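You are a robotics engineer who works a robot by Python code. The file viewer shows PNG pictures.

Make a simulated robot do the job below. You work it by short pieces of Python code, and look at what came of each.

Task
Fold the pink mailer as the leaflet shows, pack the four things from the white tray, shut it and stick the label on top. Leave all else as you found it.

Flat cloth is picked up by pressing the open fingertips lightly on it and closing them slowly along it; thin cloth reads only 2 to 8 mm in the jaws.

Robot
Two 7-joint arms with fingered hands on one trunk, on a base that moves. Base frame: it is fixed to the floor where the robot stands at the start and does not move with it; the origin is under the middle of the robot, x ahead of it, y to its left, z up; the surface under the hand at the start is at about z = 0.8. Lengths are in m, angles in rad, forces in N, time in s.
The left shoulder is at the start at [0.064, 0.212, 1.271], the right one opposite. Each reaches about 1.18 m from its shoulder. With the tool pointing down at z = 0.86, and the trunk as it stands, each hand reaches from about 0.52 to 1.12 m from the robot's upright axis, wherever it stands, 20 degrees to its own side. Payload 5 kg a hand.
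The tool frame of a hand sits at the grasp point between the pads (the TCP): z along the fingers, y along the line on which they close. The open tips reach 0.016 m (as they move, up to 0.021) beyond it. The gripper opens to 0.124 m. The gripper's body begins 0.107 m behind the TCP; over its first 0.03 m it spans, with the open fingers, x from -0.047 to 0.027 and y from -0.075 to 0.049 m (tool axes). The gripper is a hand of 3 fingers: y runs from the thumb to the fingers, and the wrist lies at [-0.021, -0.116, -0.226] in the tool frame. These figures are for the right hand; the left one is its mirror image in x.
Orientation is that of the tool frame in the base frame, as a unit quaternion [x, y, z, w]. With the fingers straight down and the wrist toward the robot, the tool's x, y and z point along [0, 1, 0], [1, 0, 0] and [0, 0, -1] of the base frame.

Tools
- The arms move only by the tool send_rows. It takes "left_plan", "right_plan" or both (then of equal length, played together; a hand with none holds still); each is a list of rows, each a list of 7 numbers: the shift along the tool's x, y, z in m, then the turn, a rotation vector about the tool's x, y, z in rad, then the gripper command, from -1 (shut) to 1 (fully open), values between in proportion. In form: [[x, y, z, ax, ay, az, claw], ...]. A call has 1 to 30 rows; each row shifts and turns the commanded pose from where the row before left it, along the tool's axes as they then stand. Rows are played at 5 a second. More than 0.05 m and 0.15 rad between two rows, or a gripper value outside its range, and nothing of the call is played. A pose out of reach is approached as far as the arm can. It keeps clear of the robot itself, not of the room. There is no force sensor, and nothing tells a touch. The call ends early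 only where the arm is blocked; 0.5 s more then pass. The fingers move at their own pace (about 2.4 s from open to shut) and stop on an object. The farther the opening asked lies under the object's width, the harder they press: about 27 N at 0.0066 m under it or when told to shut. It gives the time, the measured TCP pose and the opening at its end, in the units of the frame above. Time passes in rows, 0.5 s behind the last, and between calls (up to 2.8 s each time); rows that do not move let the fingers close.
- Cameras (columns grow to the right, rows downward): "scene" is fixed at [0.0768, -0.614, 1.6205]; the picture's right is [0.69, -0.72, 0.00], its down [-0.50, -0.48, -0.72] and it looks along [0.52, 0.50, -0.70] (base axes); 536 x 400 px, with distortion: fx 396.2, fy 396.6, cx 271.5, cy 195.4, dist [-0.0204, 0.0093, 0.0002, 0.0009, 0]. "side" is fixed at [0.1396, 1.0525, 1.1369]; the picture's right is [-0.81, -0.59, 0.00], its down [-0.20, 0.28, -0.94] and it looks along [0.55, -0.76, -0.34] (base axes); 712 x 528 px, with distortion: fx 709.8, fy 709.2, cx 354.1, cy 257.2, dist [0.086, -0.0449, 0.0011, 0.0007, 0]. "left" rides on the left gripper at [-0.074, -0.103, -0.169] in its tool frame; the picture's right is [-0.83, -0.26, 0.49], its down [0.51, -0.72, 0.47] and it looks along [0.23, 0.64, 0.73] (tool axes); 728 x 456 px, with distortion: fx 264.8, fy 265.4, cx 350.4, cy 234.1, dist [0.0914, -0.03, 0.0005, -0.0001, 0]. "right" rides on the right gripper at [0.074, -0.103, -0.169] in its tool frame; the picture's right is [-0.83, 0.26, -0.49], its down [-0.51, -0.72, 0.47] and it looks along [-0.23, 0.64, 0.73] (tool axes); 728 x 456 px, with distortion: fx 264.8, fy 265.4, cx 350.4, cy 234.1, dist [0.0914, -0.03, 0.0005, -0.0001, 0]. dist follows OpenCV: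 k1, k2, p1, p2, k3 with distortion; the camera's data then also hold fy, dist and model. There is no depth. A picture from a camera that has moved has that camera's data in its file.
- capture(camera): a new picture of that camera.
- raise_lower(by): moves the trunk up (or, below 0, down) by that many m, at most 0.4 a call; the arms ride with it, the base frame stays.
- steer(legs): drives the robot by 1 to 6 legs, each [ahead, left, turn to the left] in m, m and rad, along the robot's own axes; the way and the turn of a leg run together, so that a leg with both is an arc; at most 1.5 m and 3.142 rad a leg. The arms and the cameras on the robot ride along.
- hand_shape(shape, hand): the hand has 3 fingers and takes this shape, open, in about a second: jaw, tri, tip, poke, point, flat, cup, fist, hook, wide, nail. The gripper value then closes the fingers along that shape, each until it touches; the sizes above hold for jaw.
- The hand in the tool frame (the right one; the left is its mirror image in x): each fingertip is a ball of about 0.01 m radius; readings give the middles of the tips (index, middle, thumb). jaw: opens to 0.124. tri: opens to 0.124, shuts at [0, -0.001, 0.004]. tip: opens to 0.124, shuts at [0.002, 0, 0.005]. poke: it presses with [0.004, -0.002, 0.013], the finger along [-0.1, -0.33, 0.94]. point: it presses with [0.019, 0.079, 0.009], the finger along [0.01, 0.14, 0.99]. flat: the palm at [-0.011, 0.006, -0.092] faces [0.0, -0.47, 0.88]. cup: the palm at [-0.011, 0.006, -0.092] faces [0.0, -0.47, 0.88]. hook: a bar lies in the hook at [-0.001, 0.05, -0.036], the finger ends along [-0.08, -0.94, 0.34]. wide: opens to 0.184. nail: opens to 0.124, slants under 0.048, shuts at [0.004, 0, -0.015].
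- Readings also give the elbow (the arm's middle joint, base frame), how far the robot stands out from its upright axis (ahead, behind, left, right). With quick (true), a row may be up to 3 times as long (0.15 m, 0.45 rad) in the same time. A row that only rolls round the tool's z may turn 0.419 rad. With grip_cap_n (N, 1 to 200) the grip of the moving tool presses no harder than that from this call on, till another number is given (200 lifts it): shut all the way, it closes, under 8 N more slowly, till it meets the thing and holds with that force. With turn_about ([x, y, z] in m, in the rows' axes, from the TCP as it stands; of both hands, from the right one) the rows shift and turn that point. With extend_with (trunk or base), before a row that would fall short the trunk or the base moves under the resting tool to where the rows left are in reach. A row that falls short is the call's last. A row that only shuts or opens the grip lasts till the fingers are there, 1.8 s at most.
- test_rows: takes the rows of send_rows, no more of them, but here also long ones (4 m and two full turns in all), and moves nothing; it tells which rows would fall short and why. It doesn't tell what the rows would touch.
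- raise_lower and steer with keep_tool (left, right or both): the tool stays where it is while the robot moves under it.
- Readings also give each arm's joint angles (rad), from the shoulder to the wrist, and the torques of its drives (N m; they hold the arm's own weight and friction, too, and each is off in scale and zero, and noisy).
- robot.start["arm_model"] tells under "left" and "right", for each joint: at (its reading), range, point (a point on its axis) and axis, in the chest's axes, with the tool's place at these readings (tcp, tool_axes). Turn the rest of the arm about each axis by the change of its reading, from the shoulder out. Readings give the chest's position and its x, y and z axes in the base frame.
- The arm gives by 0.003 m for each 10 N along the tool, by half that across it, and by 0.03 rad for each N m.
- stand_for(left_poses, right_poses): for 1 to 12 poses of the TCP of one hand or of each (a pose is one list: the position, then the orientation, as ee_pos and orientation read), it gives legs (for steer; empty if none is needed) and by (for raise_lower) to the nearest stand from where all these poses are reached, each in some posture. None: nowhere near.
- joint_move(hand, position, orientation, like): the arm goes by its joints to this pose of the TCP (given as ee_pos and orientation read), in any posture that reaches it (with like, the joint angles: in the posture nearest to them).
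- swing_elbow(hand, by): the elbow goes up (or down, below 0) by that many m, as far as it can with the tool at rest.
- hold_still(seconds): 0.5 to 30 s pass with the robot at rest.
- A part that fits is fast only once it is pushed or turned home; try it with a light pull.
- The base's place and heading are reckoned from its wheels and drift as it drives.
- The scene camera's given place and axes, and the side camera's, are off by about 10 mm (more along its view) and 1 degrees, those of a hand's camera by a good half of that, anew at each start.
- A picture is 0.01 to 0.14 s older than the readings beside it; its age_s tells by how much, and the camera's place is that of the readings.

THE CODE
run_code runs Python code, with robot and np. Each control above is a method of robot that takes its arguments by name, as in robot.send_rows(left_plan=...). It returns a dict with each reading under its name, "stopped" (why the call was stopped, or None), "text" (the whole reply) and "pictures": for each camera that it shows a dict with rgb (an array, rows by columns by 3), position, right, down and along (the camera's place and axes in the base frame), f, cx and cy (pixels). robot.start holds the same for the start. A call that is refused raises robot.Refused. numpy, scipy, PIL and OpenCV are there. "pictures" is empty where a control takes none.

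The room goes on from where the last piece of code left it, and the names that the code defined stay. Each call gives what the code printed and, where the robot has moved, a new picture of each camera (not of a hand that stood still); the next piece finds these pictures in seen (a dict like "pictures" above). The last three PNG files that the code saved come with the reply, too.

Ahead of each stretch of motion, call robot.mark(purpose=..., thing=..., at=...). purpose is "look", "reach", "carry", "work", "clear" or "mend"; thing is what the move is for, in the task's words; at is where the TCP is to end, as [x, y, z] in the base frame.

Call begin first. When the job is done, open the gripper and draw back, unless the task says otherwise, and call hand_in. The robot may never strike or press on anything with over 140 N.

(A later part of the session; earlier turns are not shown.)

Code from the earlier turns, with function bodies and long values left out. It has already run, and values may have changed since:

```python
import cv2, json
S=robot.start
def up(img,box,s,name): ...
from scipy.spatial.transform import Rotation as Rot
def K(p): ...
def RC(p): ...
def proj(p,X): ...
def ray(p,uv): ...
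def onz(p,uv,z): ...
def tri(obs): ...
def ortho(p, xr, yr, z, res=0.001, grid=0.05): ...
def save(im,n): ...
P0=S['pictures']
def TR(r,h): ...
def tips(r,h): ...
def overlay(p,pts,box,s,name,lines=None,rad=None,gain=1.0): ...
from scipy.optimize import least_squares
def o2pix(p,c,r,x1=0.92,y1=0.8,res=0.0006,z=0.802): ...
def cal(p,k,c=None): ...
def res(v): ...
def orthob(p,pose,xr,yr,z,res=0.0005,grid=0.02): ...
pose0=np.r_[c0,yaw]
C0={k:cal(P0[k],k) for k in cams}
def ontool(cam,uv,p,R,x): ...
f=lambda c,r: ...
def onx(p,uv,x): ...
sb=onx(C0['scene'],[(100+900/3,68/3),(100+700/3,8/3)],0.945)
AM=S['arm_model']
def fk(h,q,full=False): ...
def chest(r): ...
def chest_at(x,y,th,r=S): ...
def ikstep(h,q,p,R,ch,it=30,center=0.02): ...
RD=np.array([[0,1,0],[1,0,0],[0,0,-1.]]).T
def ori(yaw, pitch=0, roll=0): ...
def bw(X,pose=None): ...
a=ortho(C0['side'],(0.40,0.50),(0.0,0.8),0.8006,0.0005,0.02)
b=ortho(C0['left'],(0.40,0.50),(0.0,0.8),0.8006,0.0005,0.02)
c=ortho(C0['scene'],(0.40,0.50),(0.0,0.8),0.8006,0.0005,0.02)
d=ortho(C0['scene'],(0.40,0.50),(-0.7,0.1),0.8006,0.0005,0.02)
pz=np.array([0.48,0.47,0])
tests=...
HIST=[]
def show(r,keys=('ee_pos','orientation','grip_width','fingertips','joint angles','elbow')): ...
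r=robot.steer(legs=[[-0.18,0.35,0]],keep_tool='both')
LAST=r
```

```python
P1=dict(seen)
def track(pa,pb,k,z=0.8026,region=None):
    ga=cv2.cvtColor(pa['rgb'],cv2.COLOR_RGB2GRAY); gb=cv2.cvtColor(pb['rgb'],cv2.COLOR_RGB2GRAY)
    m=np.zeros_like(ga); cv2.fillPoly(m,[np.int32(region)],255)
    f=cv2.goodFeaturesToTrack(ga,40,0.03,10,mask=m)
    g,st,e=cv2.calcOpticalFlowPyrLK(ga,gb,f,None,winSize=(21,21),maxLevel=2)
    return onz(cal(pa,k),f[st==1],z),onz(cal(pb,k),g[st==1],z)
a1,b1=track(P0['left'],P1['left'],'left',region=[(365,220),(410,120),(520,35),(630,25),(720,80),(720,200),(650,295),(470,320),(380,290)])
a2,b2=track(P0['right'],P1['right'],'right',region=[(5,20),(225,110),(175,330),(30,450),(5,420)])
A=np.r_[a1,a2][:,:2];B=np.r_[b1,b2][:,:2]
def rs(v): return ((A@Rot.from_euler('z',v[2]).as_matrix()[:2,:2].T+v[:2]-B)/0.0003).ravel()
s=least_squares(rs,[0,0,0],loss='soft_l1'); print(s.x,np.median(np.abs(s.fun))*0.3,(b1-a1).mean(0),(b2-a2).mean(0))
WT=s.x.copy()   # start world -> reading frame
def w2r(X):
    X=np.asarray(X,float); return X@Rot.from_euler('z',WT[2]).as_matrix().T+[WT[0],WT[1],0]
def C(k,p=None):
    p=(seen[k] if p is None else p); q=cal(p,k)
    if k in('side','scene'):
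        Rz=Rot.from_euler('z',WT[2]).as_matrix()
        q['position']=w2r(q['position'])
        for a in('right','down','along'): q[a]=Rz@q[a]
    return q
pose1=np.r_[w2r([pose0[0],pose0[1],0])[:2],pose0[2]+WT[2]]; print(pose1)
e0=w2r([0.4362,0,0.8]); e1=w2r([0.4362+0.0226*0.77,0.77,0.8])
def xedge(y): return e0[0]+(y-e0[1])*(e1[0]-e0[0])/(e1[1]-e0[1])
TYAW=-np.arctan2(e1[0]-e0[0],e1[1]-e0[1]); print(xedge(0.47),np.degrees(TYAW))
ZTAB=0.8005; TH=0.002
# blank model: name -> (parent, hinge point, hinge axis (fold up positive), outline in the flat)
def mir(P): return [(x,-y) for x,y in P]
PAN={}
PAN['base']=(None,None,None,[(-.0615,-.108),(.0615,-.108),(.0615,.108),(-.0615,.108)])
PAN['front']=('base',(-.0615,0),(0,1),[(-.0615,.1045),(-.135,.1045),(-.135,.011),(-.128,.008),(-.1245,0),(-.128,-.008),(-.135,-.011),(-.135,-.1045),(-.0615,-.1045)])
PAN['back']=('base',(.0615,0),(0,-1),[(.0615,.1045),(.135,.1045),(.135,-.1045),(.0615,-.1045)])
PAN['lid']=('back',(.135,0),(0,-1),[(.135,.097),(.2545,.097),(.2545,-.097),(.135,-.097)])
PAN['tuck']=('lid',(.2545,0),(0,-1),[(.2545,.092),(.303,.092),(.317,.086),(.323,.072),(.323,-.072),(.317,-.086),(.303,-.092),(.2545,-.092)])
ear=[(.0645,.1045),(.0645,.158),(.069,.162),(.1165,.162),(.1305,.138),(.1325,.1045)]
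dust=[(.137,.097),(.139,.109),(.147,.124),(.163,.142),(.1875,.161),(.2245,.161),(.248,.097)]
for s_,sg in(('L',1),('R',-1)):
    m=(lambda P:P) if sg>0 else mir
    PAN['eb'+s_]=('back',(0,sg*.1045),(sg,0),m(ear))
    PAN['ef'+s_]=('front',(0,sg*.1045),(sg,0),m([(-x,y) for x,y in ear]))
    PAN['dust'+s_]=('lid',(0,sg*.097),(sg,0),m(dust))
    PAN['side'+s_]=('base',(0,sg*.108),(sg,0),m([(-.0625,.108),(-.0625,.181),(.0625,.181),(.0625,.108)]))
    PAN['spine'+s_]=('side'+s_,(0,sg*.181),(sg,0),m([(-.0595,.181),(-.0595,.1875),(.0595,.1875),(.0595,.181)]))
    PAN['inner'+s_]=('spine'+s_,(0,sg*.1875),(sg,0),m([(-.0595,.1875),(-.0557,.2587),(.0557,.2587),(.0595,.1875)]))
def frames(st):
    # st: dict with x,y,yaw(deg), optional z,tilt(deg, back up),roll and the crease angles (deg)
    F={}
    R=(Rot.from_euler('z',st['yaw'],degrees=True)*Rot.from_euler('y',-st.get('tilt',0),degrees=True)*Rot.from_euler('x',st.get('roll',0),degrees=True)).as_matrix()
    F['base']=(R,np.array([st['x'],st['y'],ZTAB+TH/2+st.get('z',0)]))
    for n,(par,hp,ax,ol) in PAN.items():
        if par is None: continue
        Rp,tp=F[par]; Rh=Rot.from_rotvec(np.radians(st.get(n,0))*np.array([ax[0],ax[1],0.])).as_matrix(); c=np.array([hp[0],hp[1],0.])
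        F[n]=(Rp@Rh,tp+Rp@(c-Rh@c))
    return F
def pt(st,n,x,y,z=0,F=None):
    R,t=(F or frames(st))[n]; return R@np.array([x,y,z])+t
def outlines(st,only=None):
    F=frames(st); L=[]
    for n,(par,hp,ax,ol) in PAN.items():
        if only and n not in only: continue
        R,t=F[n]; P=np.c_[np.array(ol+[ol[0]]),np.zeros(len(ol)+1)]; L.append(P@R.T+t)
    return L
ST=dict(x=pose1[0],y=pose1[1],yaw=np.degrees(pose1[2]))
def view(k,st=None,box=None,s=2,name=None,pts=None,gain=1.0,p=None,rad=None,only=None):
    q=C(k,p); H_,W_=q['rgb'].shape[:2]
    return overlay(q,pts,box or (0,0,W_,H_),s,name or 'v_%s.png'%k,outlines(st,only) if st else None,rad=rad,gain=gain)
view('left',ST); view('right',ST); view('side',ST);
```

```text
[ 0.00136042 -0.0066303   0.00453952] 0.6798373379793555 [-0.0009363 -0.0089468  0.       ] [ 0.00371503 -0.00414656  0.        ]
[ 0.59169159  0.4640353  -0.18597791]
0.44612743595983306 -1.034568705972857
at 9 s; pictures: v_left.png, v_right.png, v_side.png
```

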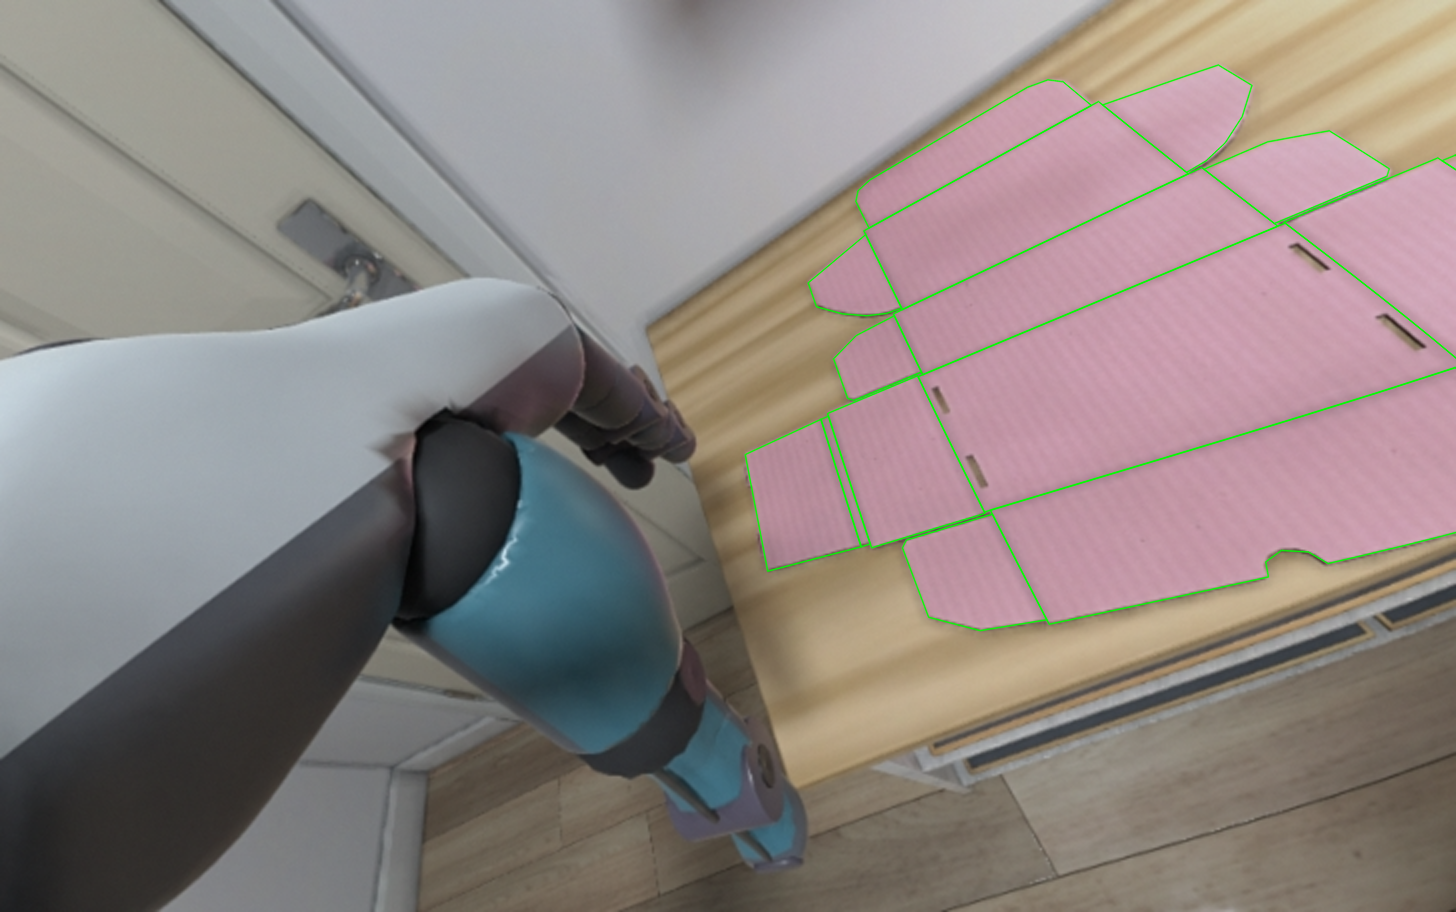

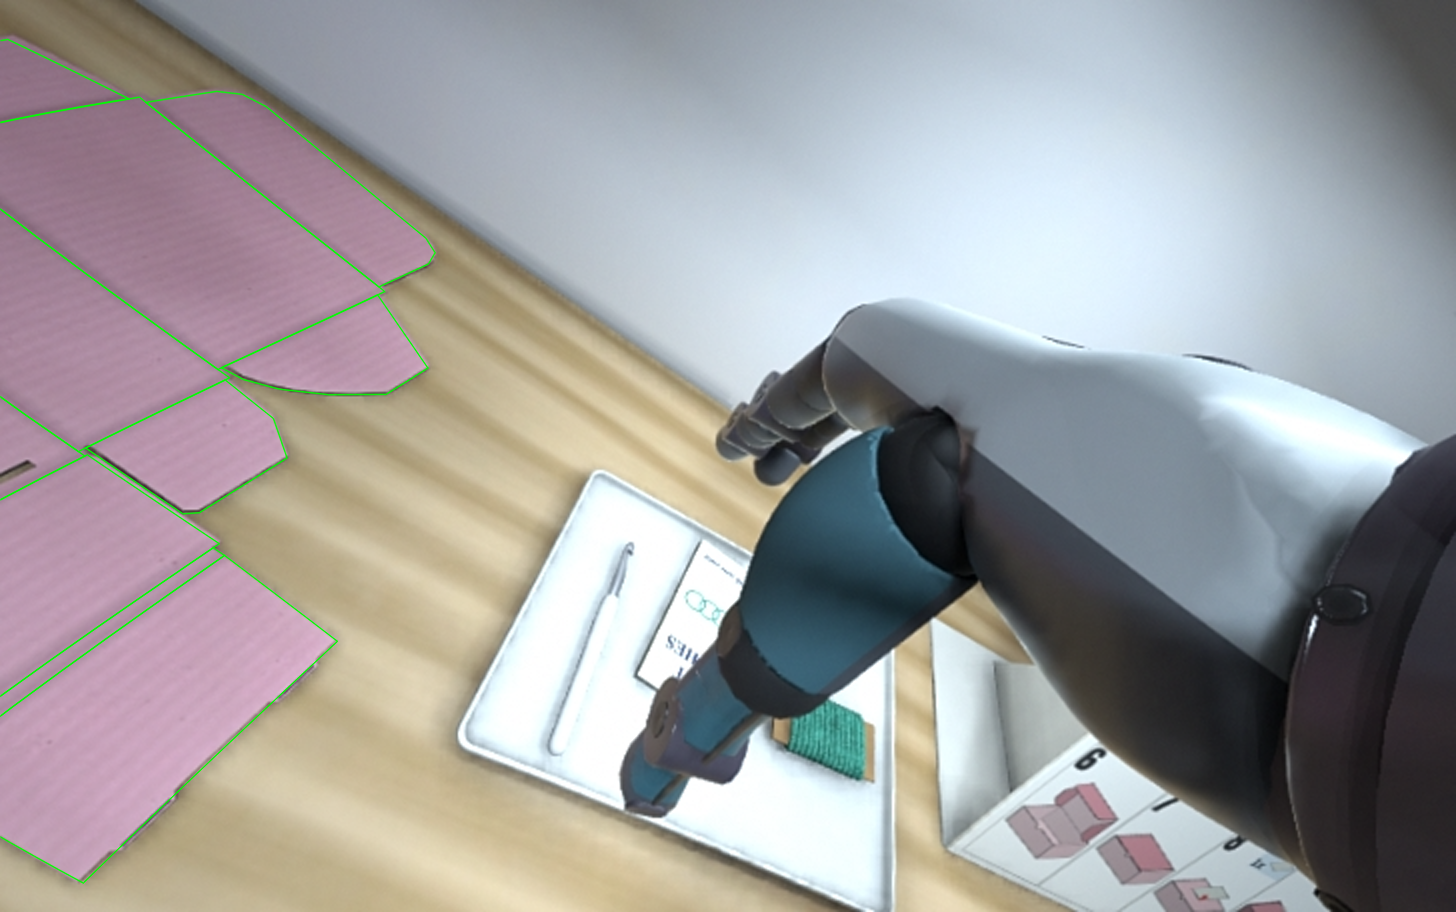

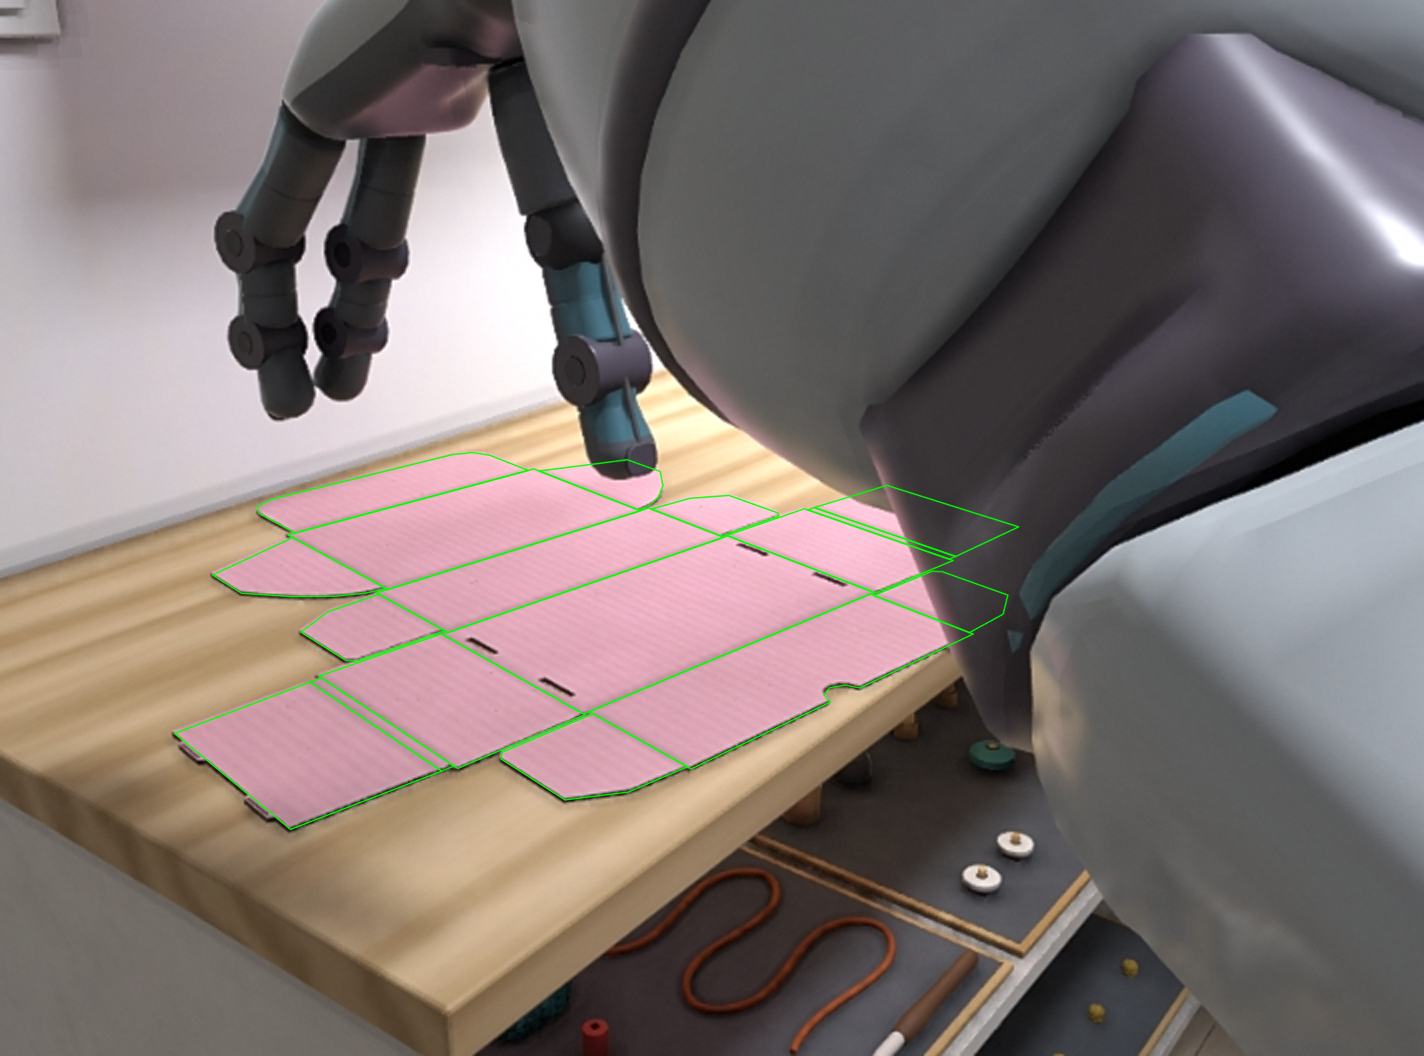

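```python
from scipy.interpolate import CubicHermiteSpline
def ypr(R):
    y,x,p=Rot.from_matrix(R@RD.T).as_euler('ZXY',degrees=True); return np.array([y,-p,x])
CMD={h:list(TR(LAST,h)) for h in('left','right')}; GR={'left':1.0,'right':1.0}
def g(w): return 2*w/0.124-1
def spline(T,Y):
    T=np.array(T,float);Y=np.array(Y,float); D=np.zeros_like(Y); d=np.diff(Y,axis=0)/np.diff(T)[:,None]; h=np.diff(T)
    for i in range(1,len(T)-1):
        w1=2*h[i]+h[i-1]; w2=h[i]+2*h[i-1]; ok=d[i-1]*d[i]>0
        D[i][ok]=(w1+w2)/(w1/d[i-1][ok]+w2/d[i][ok])
    D[0]=0.5*d[0]; D[-1]=0.3*d[-1]
    return CubicHermiteSpline(T,Y,D)
def path(h,wps,ref=(0,0,0),start=None):
    # wps: (rows, position of ref, (yaw,pitch,roll), grip or None)
    ref=np.array(ref,float); p,R,gr=start or (CMD[h][0],CMD[h][1],GR[h])
    a=ypr(R); Y=[np.r_[p+R@ref,a,gr]]; T=[0]
    for w in wps:
        n,pos,an=w[:3]; gq=w[3] if len(w)>3 and w[3] is not None else Y[-1][6]
        an=Y[-1][3:6] if an is None else np.array(an,float); pos=Y[-1][:3] if pos is None else pos
        if len(Y)==1: Y[0][3]+=360*np.round((an[0]-Y[0][3])/360)
        Y.append(np.r_[pos,an,gq]); T.append(T[-1]+n)
    sp=spline(T,Y); out=[]
    for t in range(1,int(round(T[-1]))+1):
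        v=sp(t); R=ori(*v[3:6]); out.append((v[:3]-R@ref,R,float(np.clip(v[6],-1,1))))
    return out
def torows(h,poses,start=None):
    p,R=start or CMD[h]; rows=[]
    for p2,R2,gq in poses:
        rows.append([float(x) for x in np.r_[R.T@(p2-p),Rot.from_matrix(R.T@R2).as_rotvec(),gq]]); p,R=p2,R2
    return rows
def pad(plans):
    n=max(len(v) for v in plans.values())
    return {h:list(v)+[v[-1]]*(n-len(v)) for h,v in plans.items()},n
def check(**plans):
    plans,n=pad(plans)
    for h,v in plans.items():
        rows=np.array(torows(h,v)); q=np.array(LAST[h+'_joint angles']); ms=[];es=[];els=[]
        for p,R,_ in v:
            q,e,m,el=ikstep(h,q,p,R,chest(LAST),it=8,center=0.01); ms.append(m);es.append(e);els.append(el)
        print(h,'rows',n,'max step %.3f turn %.3f'%(np.linalg.norm(rows[:,:3],axis=1).max(),np.linalg.norm(rows[:,3:6],axis=1).max()),'ik err %.4f margin %.2f'%(max(es),min(ms)),'elbow',np.round(els[-1],2),'q',np.round(q,2))
    k=int(np.ceil(n/30)); idx=sorted(set(list(range(k-1,n,k))+[n-1]))[-30:]
    print(robot.test_rows(**{h+'_plan':torows(h,[v[i] for i in idx]) for h,v in plans.items()})['text'])
def run(left=None,right=None,quiet=False,**kw):
    global LAST
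    plans,n=pad({h:v for h,v in(('left',left),('right',right)) if v})
    for h,v in plans.items():
        rows=np.array(torows(h,v))
        assert np.linalg.norm(rows[:,:3],axis=1).max()<0.05 and np.linalg.norm(rows[:,3:6],axis=1).max()<0.15,(h,np.linalg.norm(rows[:,:3],axis=1).max(),np.linalg.norm(rows[:,3:6],axis=1).max())
    k=int(np.ceil(n/30)); cuts=np.linspace(0,n,k+1).round().astype(int)
    for a,b in zip(cuts[:-1],cuts[1:]):
        r=robot.send_rows(**{h+'_plan':torows(h,v[a:b]) for h,v in plans.items()},**kw)
        LAST=r; HIST.append(r)
        for h,v in plans.items(): CMD[h]=[v[b-1][0],v[b-1][1]]; GR[h]=v[b-1][2]
        if r['stopped'] or 'short' in r['text']:
            print('STOPPED',r['text']); raise RuntimeError('stopped')
    if not quiet: rep(r)
    return r
def rep(r):
    print('t',r['time'],'chest',r['chest position'])
    for h in('left','right'):
        p,R=TR(r,h)
        print(h,r[h+'_shape'],'pos',p,'ypr',np.round(ypr(R),1),'dev mm',np.round((p-CMD[h][0])*1000,1),'deg',np.round(np.degrees(Rot.from_matrix(R@CMD[h][1].T).as_rotvec()),2),'w',r[h+'_grip_width'])
        print('   tips',r[h+'_fingertips'],'world',np.round(tips(r,h),4).tolist())
        print('   q',r[h+'_joint angles'],'tau',r[h+'_joint torques'],'elbow',r[h+'_elbow'])
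def shape(h,s):
    global LAST
    r=robot.hand_shape(shape=s,hand=h); LAST=r; HIST.append(r); GR[h]=1.0; return r
robot.mark(purpose='reach',thing='pink mailer',at=[0.62,0.10,0.87])
r=shape('right','flat'); rep(r)
```

```text
t 9.6 chest [-0.1334, 0.3465, 1.2784]
left jaw pos [0.4937 0.7083 0.9981] ypr [-0.2  0.1 -0.1] dev mm [ 0.  -0.2  0.1] deg [0. 0. 0.] w 0.1239
   tips [[-0.0088, 0.0713, 0.0041], [0.0158, 0.0706, 0.0053], [0.0002, -0.0713, 0.0021]] world [[0.565, 0.6993, 0.9941], [0.5644, 0.7239, 0.9929], [0.4224, 0.7087, 0.9959]]
   q [0.852, 0.895, -0.197, 2.096, 0.782, -1.564, 0.522] tau [25.95, 27.65, 13.79, 6.57, -0.21, 1.47, -0.01] elbow [0.0441, 0.9265, 1.008]
right flat pos [0.6366 0.0772 0.9849] ypr [-0.3 -0.   0. ] dev mm [ 0.1 -0.2  0. ] deg [ 0.    0.   -0.08] w 0.1189
   tips [[0.0158, 0.1155, -0.0254], [-0.0148, 0.127, -0.0193], [0.0612, 0.0632, -0.0556]] world [[0.7522, 0.0923, 1.0103], [0.7635, 0.0617, 1.0042], [0.7001, 0.138, 1.0405]]
   q [1.108, 0.485, -0.298, 1.752, 0.475, -1.63, 0.349] tau [37.04, 5.88, 7.75, 11.52, -0.09, 2.0, -0.48] elbow [0.1801, -0.0813, 0.9594]
at 10 s; pictures: scene, right, side
```

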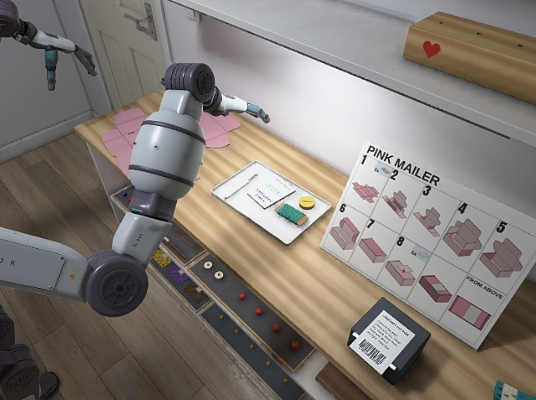

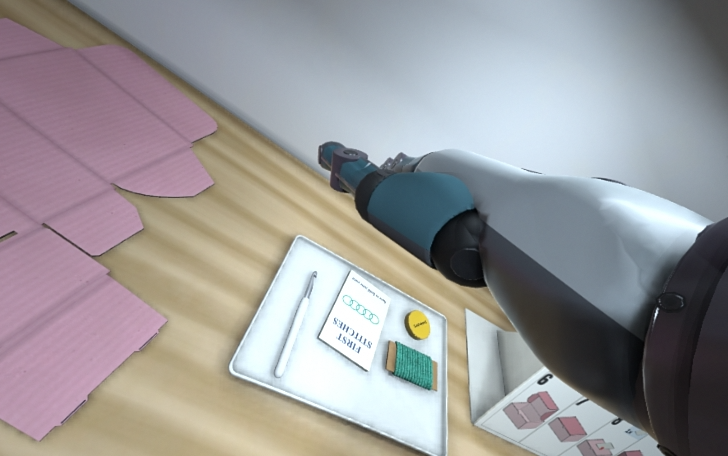

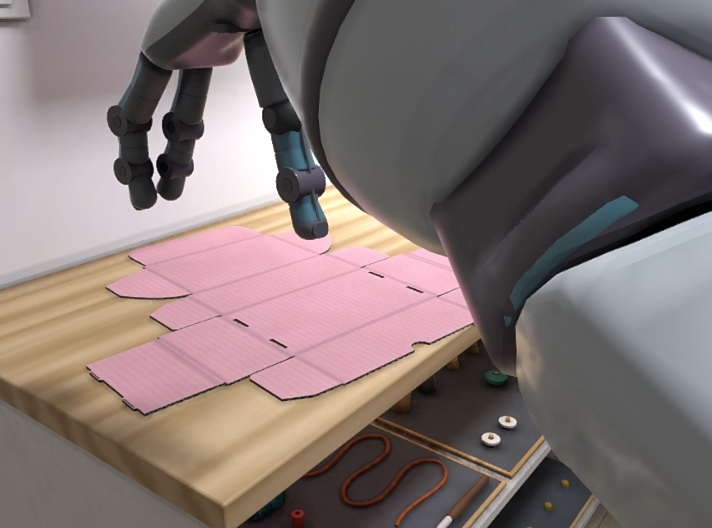

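```python
PTRAY=dict(seen)
def align(R,d,target):
    a=R@d/np.linalg.norm(d); b=np.array(target,float); b/=np.linalg.norm(b); v=np.cross(a,b)
    return Rot.from_rotvec(v/max(np.linalg.norm(v),1e-9)*np.arcsin(np.linalg.norm(v))).as_matrix()@R
lt=np.array(LAST['left_fingertips']); LREF=(lt[0]+lt[2])/2; Ld=lt[0]-lt[2]
def holdang(yawb,roll=30):
    return ypr(align(ori(yawb-90,0,roll),Ld,[np.sin(np.radians(yawb)),-np.cos(np.radians(yawb)),0]))
RIDX=np.array(LAST['right_fingertips'][0])
hp=pt(ST,'base',-0.045,0.0); hp[2]=ZTAB+TH+0.010
print(hp,holdang(ST['yaw']))
a=holdang(ST['yaw'])
pl=path('left',[(11,hp+[-0.015,0.05,0.085],a*0.68),(7,hp+[0,0,0.014],a)],LREF)
pr=path('right',[(11,[0.69,0.21,0.91],(60,14,0)),(7,[0.655,0.265,0.85],(89,22,0))],RIDX)
check(left=pl,right=pr)
```

```text
[0.54746758 0.47235615 0.8125    ] [-96.48902332   2.88392476  29.90908431]
left rows 18 max step 0.023 turn 0.129 ik err 0.0000 margin 0.42 elbow [0.12 0.88 1.  ] q [ 1.07  0.78 -0.82  1.78  1.38 -0.93 -1.27]
right rows 18 max step 0.017 turn 0.115 ik err 0.0000 margin 0.42 elbow [ 0.25 -0.03  1.  ] q [ 1.29  0.38 -0.52  0.77  1.66 -1.48 -1.58]
every row is in reach
left fingertips at the last pose, as now bent (base frame): [[0.532, 0.401, 0.825], [0.555, 0.399, 0.837], [0.559, 0.542, 0.826]]
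right fingertips at the last pose, as now bent (base frame): [[0.654, 0.263, 0.849], [0.685, 0.276, 0.848], [0.608, 0.205, 0.856]]
at 10 s; pictures: scene, side
```

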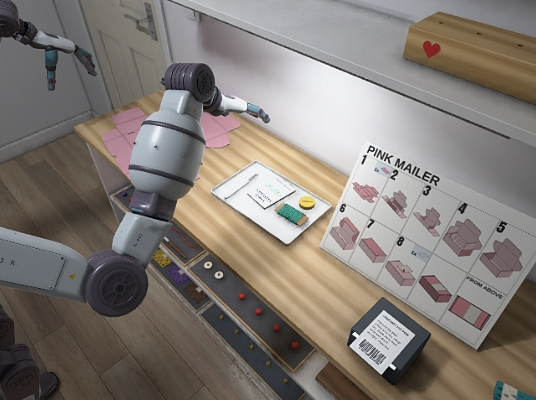

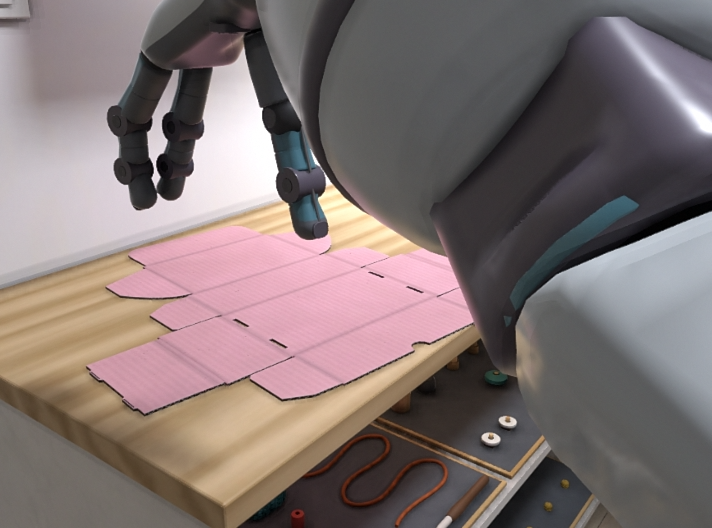

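```python
robot.mark(purpose='reach',thing='pink mailer',at=[float(x) for x in pl[-1][0]])
r=run(left=pl,right=pr)
print(robot.test_rows(left_plan=[[0,0,0,0,0,0,GR['left']]],right_plan=[[0,0,0,0,0,0,GR['right']]])['text'])
```

```text
t 13.7 chest [-0.1335, 0.3466, 1.2785]
left jaw pos [0.5495 0.4697 0.8304] ypr [-96.8   2.7  29.8] dev mm [-0.2 -2.6 -0.9] deg [ 0.16  0.12 -0.18] w 0.1239
   tips [[-0.0088, 0.0713, 0.0041], [0.0158, 0.0706, 0.0053], [0.0002, -0.0713, 0.0021]] world [[0.5339, 0.3996, 0.8254], [0.5558, 0.3977, 0.8366], [0.5607, 0.54, 0.8257]]
   q [0.991, 0.714, -0.686, 1.775, 1.314, -1.026, -1.292] tau [32.69, 17.97, 14.62, 10.36, 1.09, 1.27, 0.13] elbow [0.1106, 0.8538, 0.9675]
right flat pos [0.667  0.1661 0.7819] ypr [89.  22.4 -0.2] dev mm [-2.1 -1.1 -1.3] deg [ 0.37 -0.17  0.03] w 0.0
   tips [[0.0155, 0.1187, -0.0304], [-0.0159, 0.1317, -0.0238], [0.0516, 0.0686, -0.0569]] world [[0.653, 0.2645, 0.8552], [0.6846, 0.2785, 0.8541], [0.6159, 0.2087, 0.8605]]
   q [1.264, 0.326, -0.356, 0.764, 1.513, -1.552, -1.59] tau [44.36, 4.64, 4.11, 12.84, 2.12, 0.14, -0.28] elbow [0.2431, -0.0065, 0.9928]
every row is in reach
left fingertips at the last pose, as now bent (base frame): [[0.532, 0.401, 0.825], [0.555, 0.399, 0.837], [0.559, 0.542, 0.826]]
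right fingertips at the last pose, as now bent (base frame): [[0.654, 0.266, 0.854], [0.685, 0.278, 0.853], [0.618, 0.21, 0.86]]
at 14 s; pictures: scene, right, left, side
```

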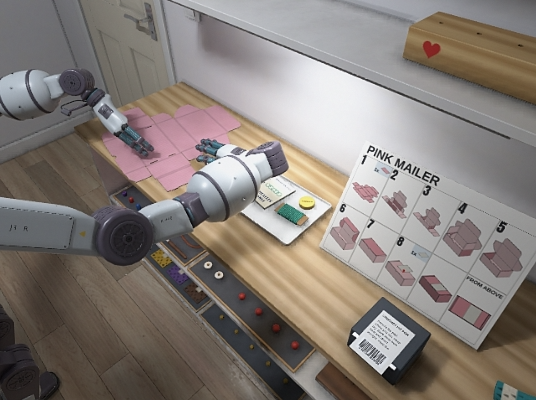

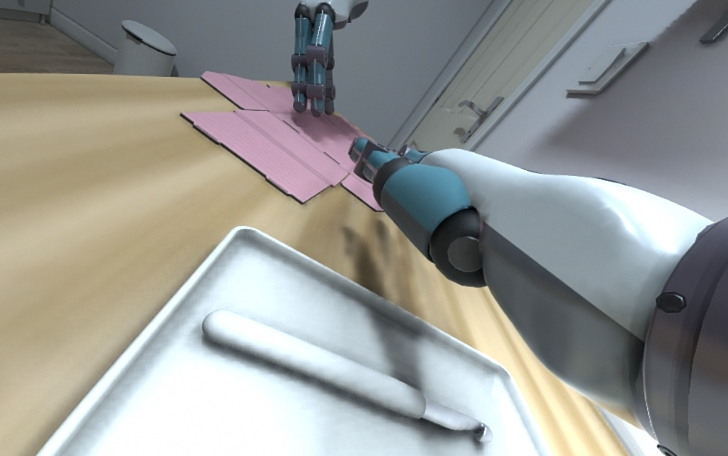

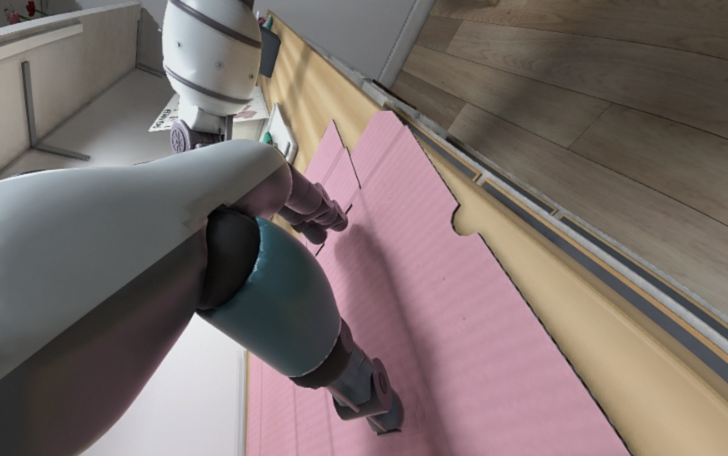

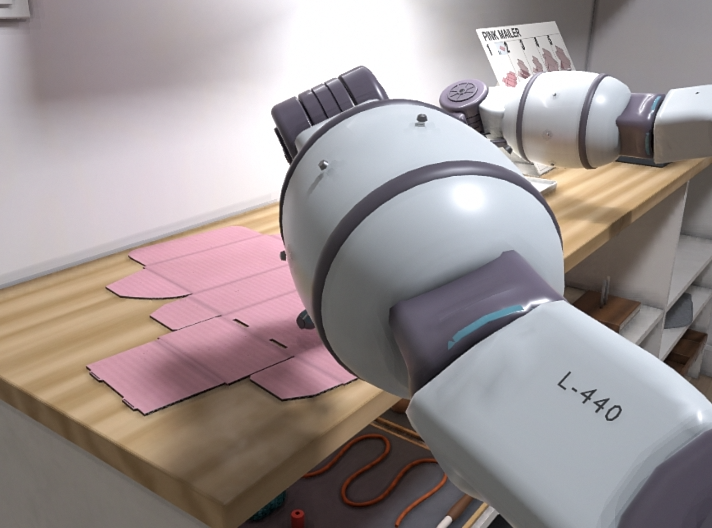

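```python
P2=dict(seen); R2=LAST
view('left',ST,box=(230,80,660,456),s=3,pts=tips(LAST,'left'),rad=0.01)
view('right',ST,box=(150,0,450,230),s=4.5,pts=np.r_[tips(LAST,'left'),tips(LAST,'right')],rad=0.01)
view('scene',ST,box=(60,50,340,260),s=5,pts=np.r_[tips(LAST,'left'),tips(LAST,'right')],rad=0.01);
```

```text
at 14 s; pictures: v_left.png, v_right.png, v_scene.png
```

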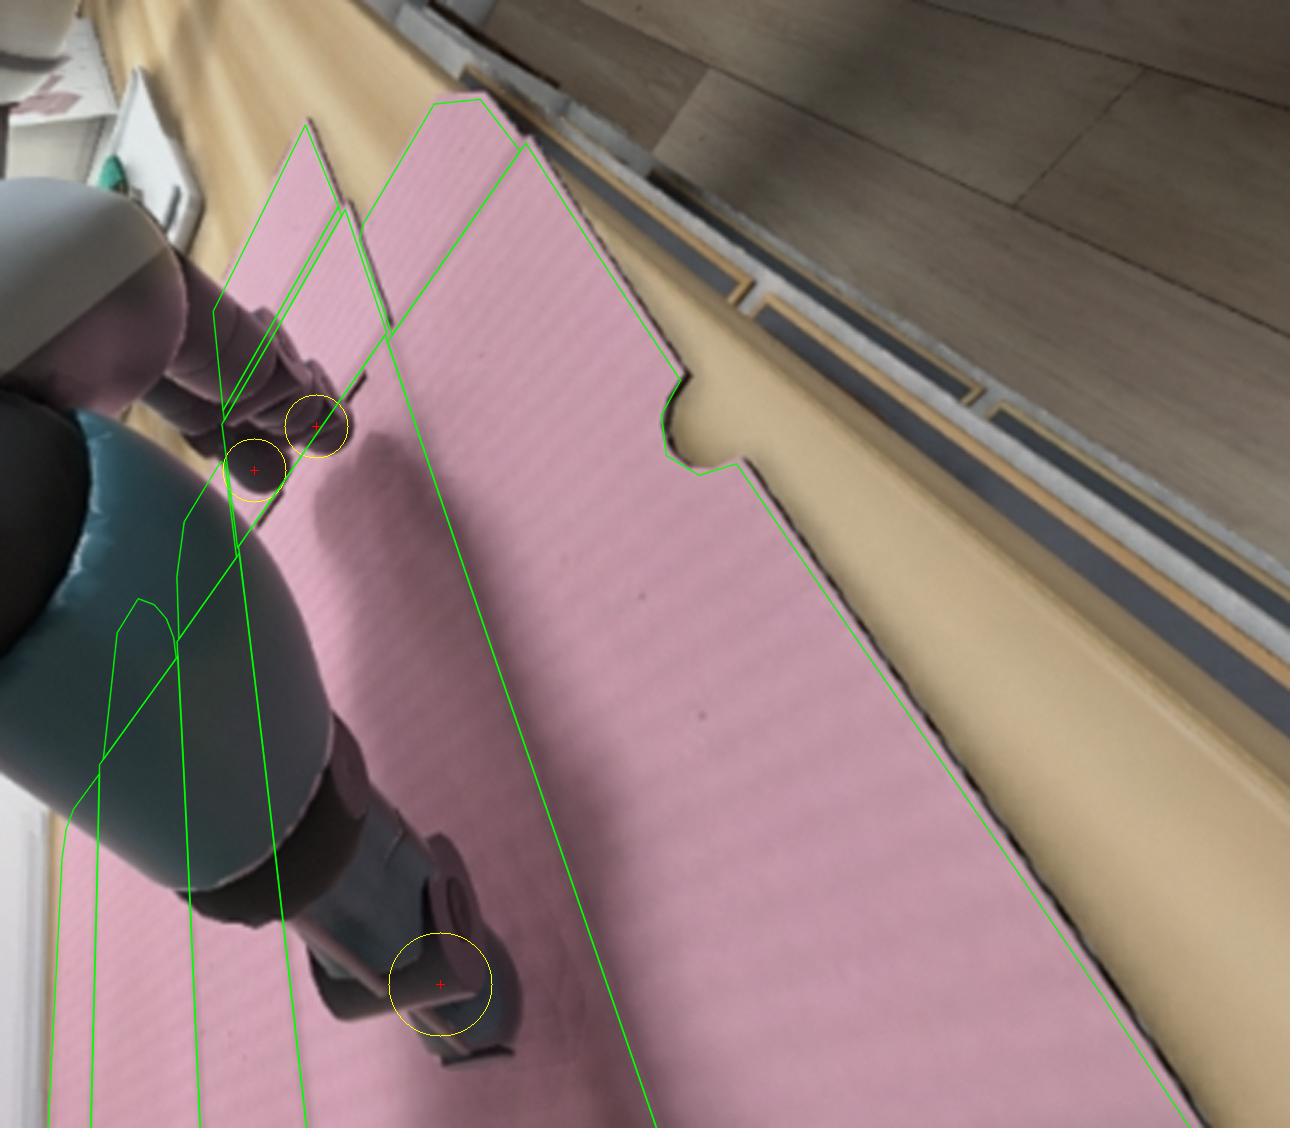

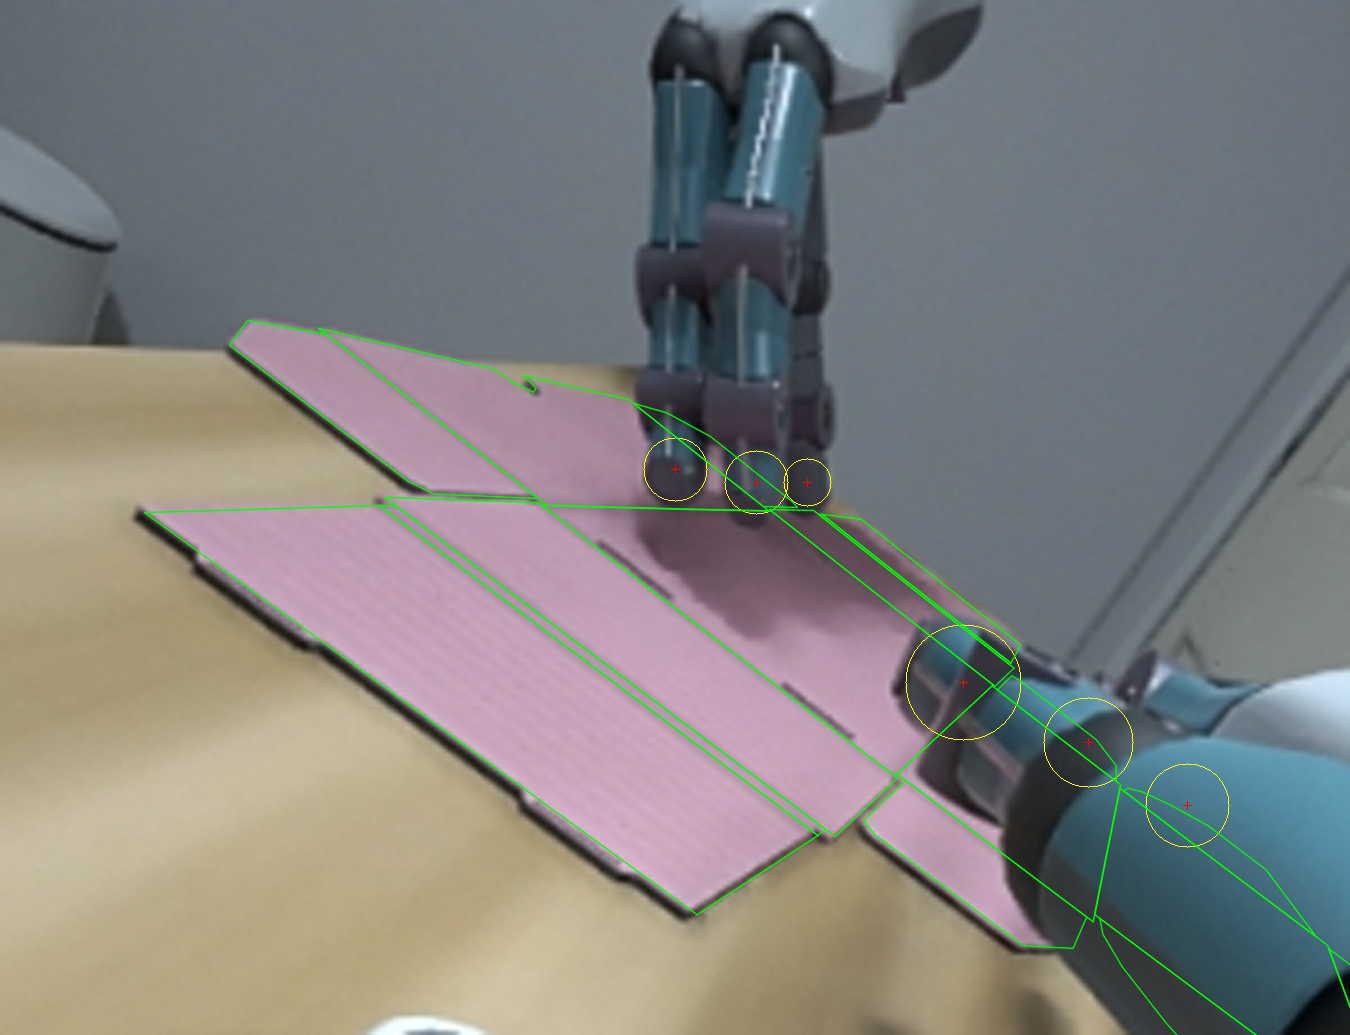

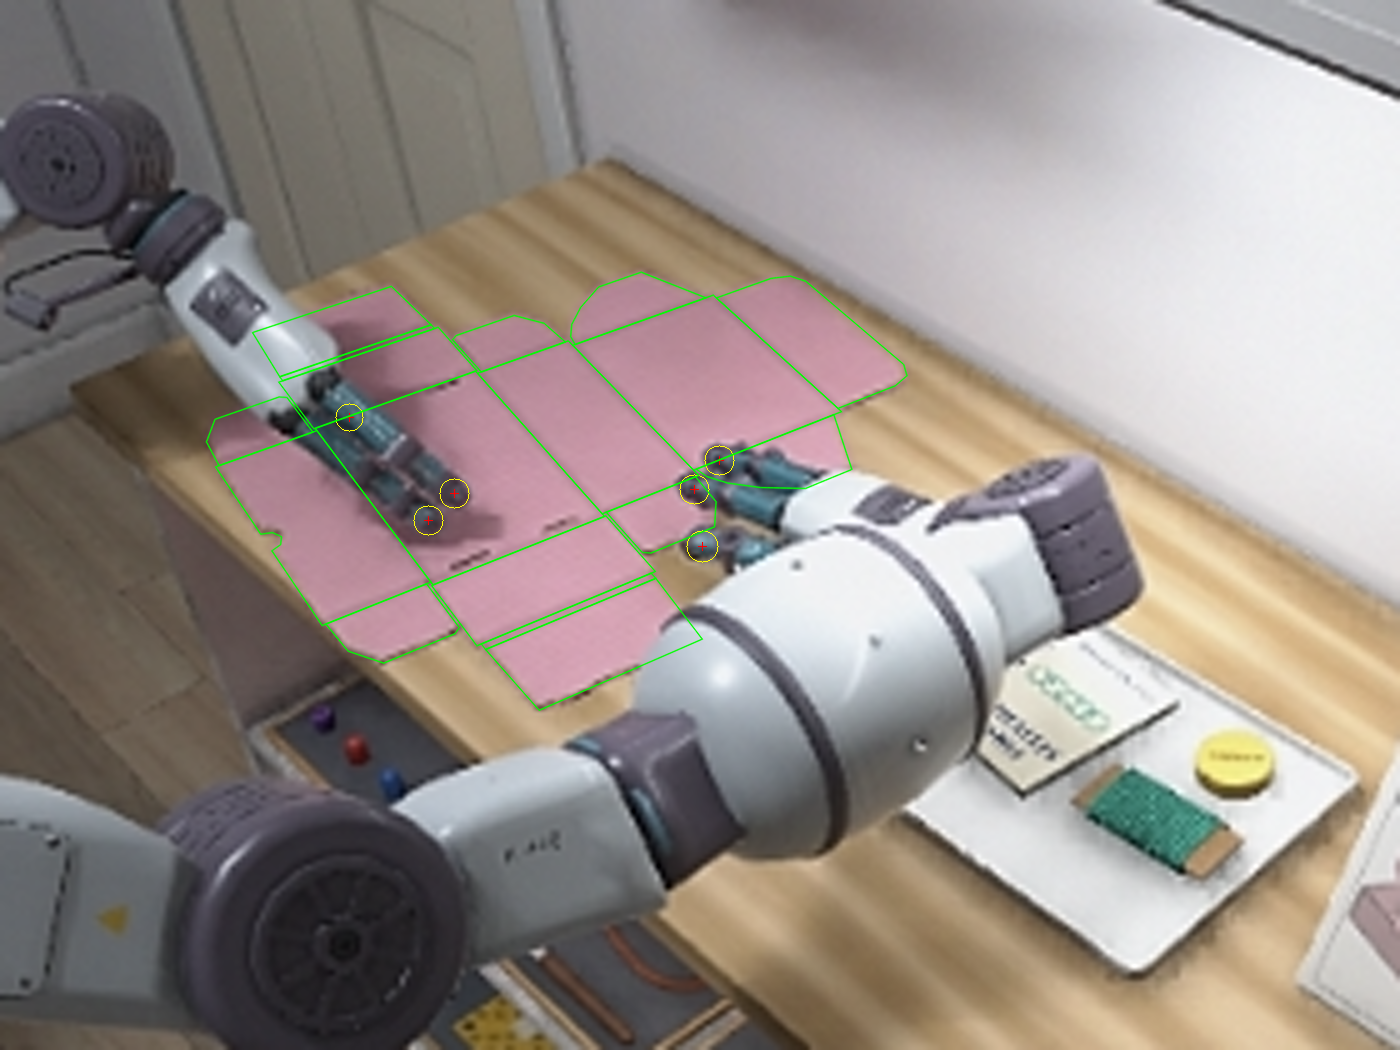

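```python
TH=0.0015
RIDX=np.array(LAST['right_fingertips'][0])
hp[2]=0.8098
pl=path('left',[(4,hp,None)],LREF)
robot.mark(purpose='reach',thing='pink mailer',at=[float(x) for x in pl[-1][0]])
r=run(left=pl)
def wrench(r,r0,h):
    q=np.array(r[h+'_joint angles']); pp,RR,pts,axs=fk(h,q,True); c,Rc=chest(r)
    J=np.cross(axs,pp-pts)@Rc.T
    dt=np.array(r[h+'_joint torques'])-np.array(r0[h+'_joint torques'])
    w=np.array([.2,.2,.4,.5,2,2,2])
    return np.round(-np.linalg.lstsq(J*w[:,None],dt*w,rcond=None)[0],1)
print(wrench(r,R2,'left'))
```

```text
t 15.0 chest [-0.1344, 0.3477, 1.2791]
left jaw pos [0.5458 0.4717 0.8163] ypr [-96.7   2.5  29.8] dev mm [-3.9 -0.6  1.7] deg [ 0.35  0.11 -0.01] w 0.1238
   tips [[-0.0088, 0.0712, 0.0033], [0.0158, 0.0706, 0.0053], [0.0004, -0.0719, 0.0019]] world [[0.53, 0.4018, 0.8118], [0.5523, 0.3997, 0.8222], [0.557, 0.5426, 0.8121]]
   q [0.977, 0.709, -0.691, 1.765, 1.306, -1.011, -1.304] tau [29.21, 19.09, 12.49, 8.67, 0.59, 0.76, 0.1] elbow [0.1083, 0.8542, 0.9628]
right flat pos [0.6676 0.1647 0.7826] ypr [89.2 22.1 -0.1] dev mm [-1.5 -2.5 -0.6] deg [ 0.15 -0.07  0.17] w 0.0
   tips [[0.0155, 0.1187, -0.0304], [-0.0159, 0.1317, -0.0238], [0.0516, 0.0686, -0.0569]] world [[0.6534, 0.2634, 0.8555], [0.685, 0.2775, 0.8543], [0.6165, 0.2075, 0.8611]]
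   q [1.264, 0.328, -0.356, 0.766, 1.511, -1.55, -1.588] tau [44.38, 2.91, 3.81, 12.75, 2.11, 0.31, -0.37] elbow [0.2487, -0.0079, 0.989]
[-0.9 -0.2  4.9]
at 15 s; pictures: scene, left, side
```

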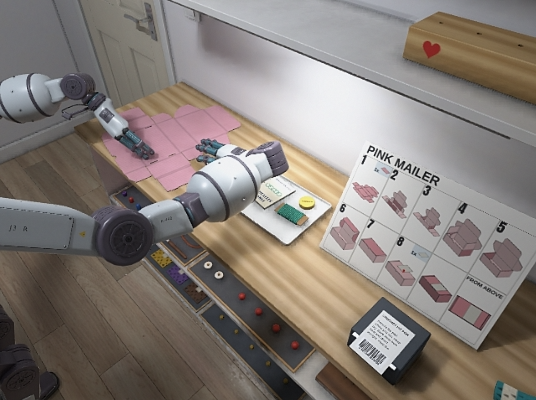

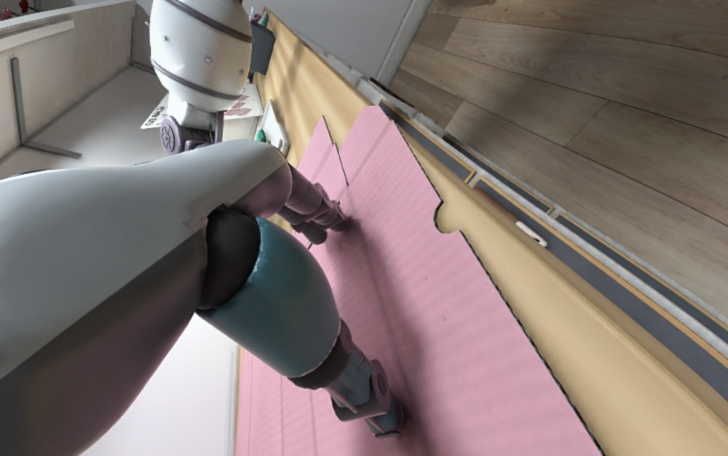

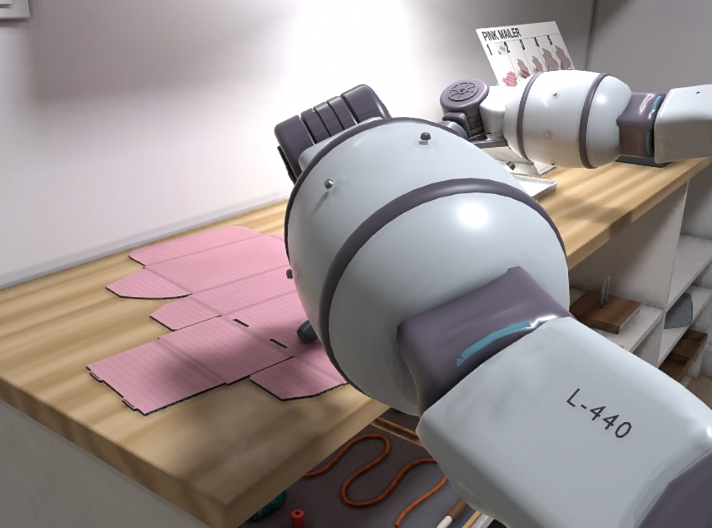

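```python
ty=np.degrees(TYAW)
tg=np.array([xedge(0.47)+0.014,0.470,0.8098])
pl=path('left',[(9,tg,holdang(ty))],LREF)
robot.mark(purpose='carry',thing='pink mailer',at=[float(x) for x in pl[-1][0]])
r=run(left=pl); print(wrench(r,R2,'left'))
ST=dict(x=tg[0]+0.045,y=tg[1]-0.001,yaw=ty)
view('left',ST,box=(230,80,660,456),s=3,pts=tips(LAST,'left'),rad=0.01)
view('side',ST,box=(0,200,450,480),s=3);
```

```text
t 17.3 chest [-0.1344, 0.3479, 1.279]
left jaw pos [0.4609 0.4704 0.8186] ypr [-87.1   2.3  30.3] dev mm [-1.4  0.1  4. ] deg [ 0.5  -0.39  0.03] w 0.113
   tips [[-0.0073, 0.067, 0.005], [0.0158, 0.0706, 0.0053], [-0.0007, -0.0711, 0.0023]] world [[0.4591, 0.4031, 0.8129], [0.4793, 0.4005, 0.8245], [0.4593, 0.5414, 0.8138]]
   q [0.799, 0.799, -0.653, 2.046, 1.028, -0.939, -0.948] tau [19.7, 20.32, 9.4, 7.89, 1.12, 0.18, 0.51] elbow [0.0403, 0.8875, 0.9538]
right flat pos [0.6676 0.1651 0.7828] ypr [89.2 22.1 -0.1] dev mm [-1.5 -2.1 -0.4] deg [ 0.15 -0.07  0.17] w 0.0
   tips [[0.0155, 0.1187, -0.0304], [-0.0159, 0.1317, -0.0238], [0.0516, 0.0686, -0.0569]] world [[0.6534, 0.2638, 0.8557], [0.685, 0.2779, 0.8545], [0.6165, 0.2079, 0.8613]]
   q [1.264, 0.328, -0.356, 0.766, 1.511, -1.55, -1.588] tau [44.42, 4.71, 3.35, 13.04, 2.0, 0.25, -0.32] elbow [0.2487, -0.0079, 0.989]
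[-0.5  2.6 10.9]
at 17 s; pictures: scene, left, side, v_left.png, v_side.png
```

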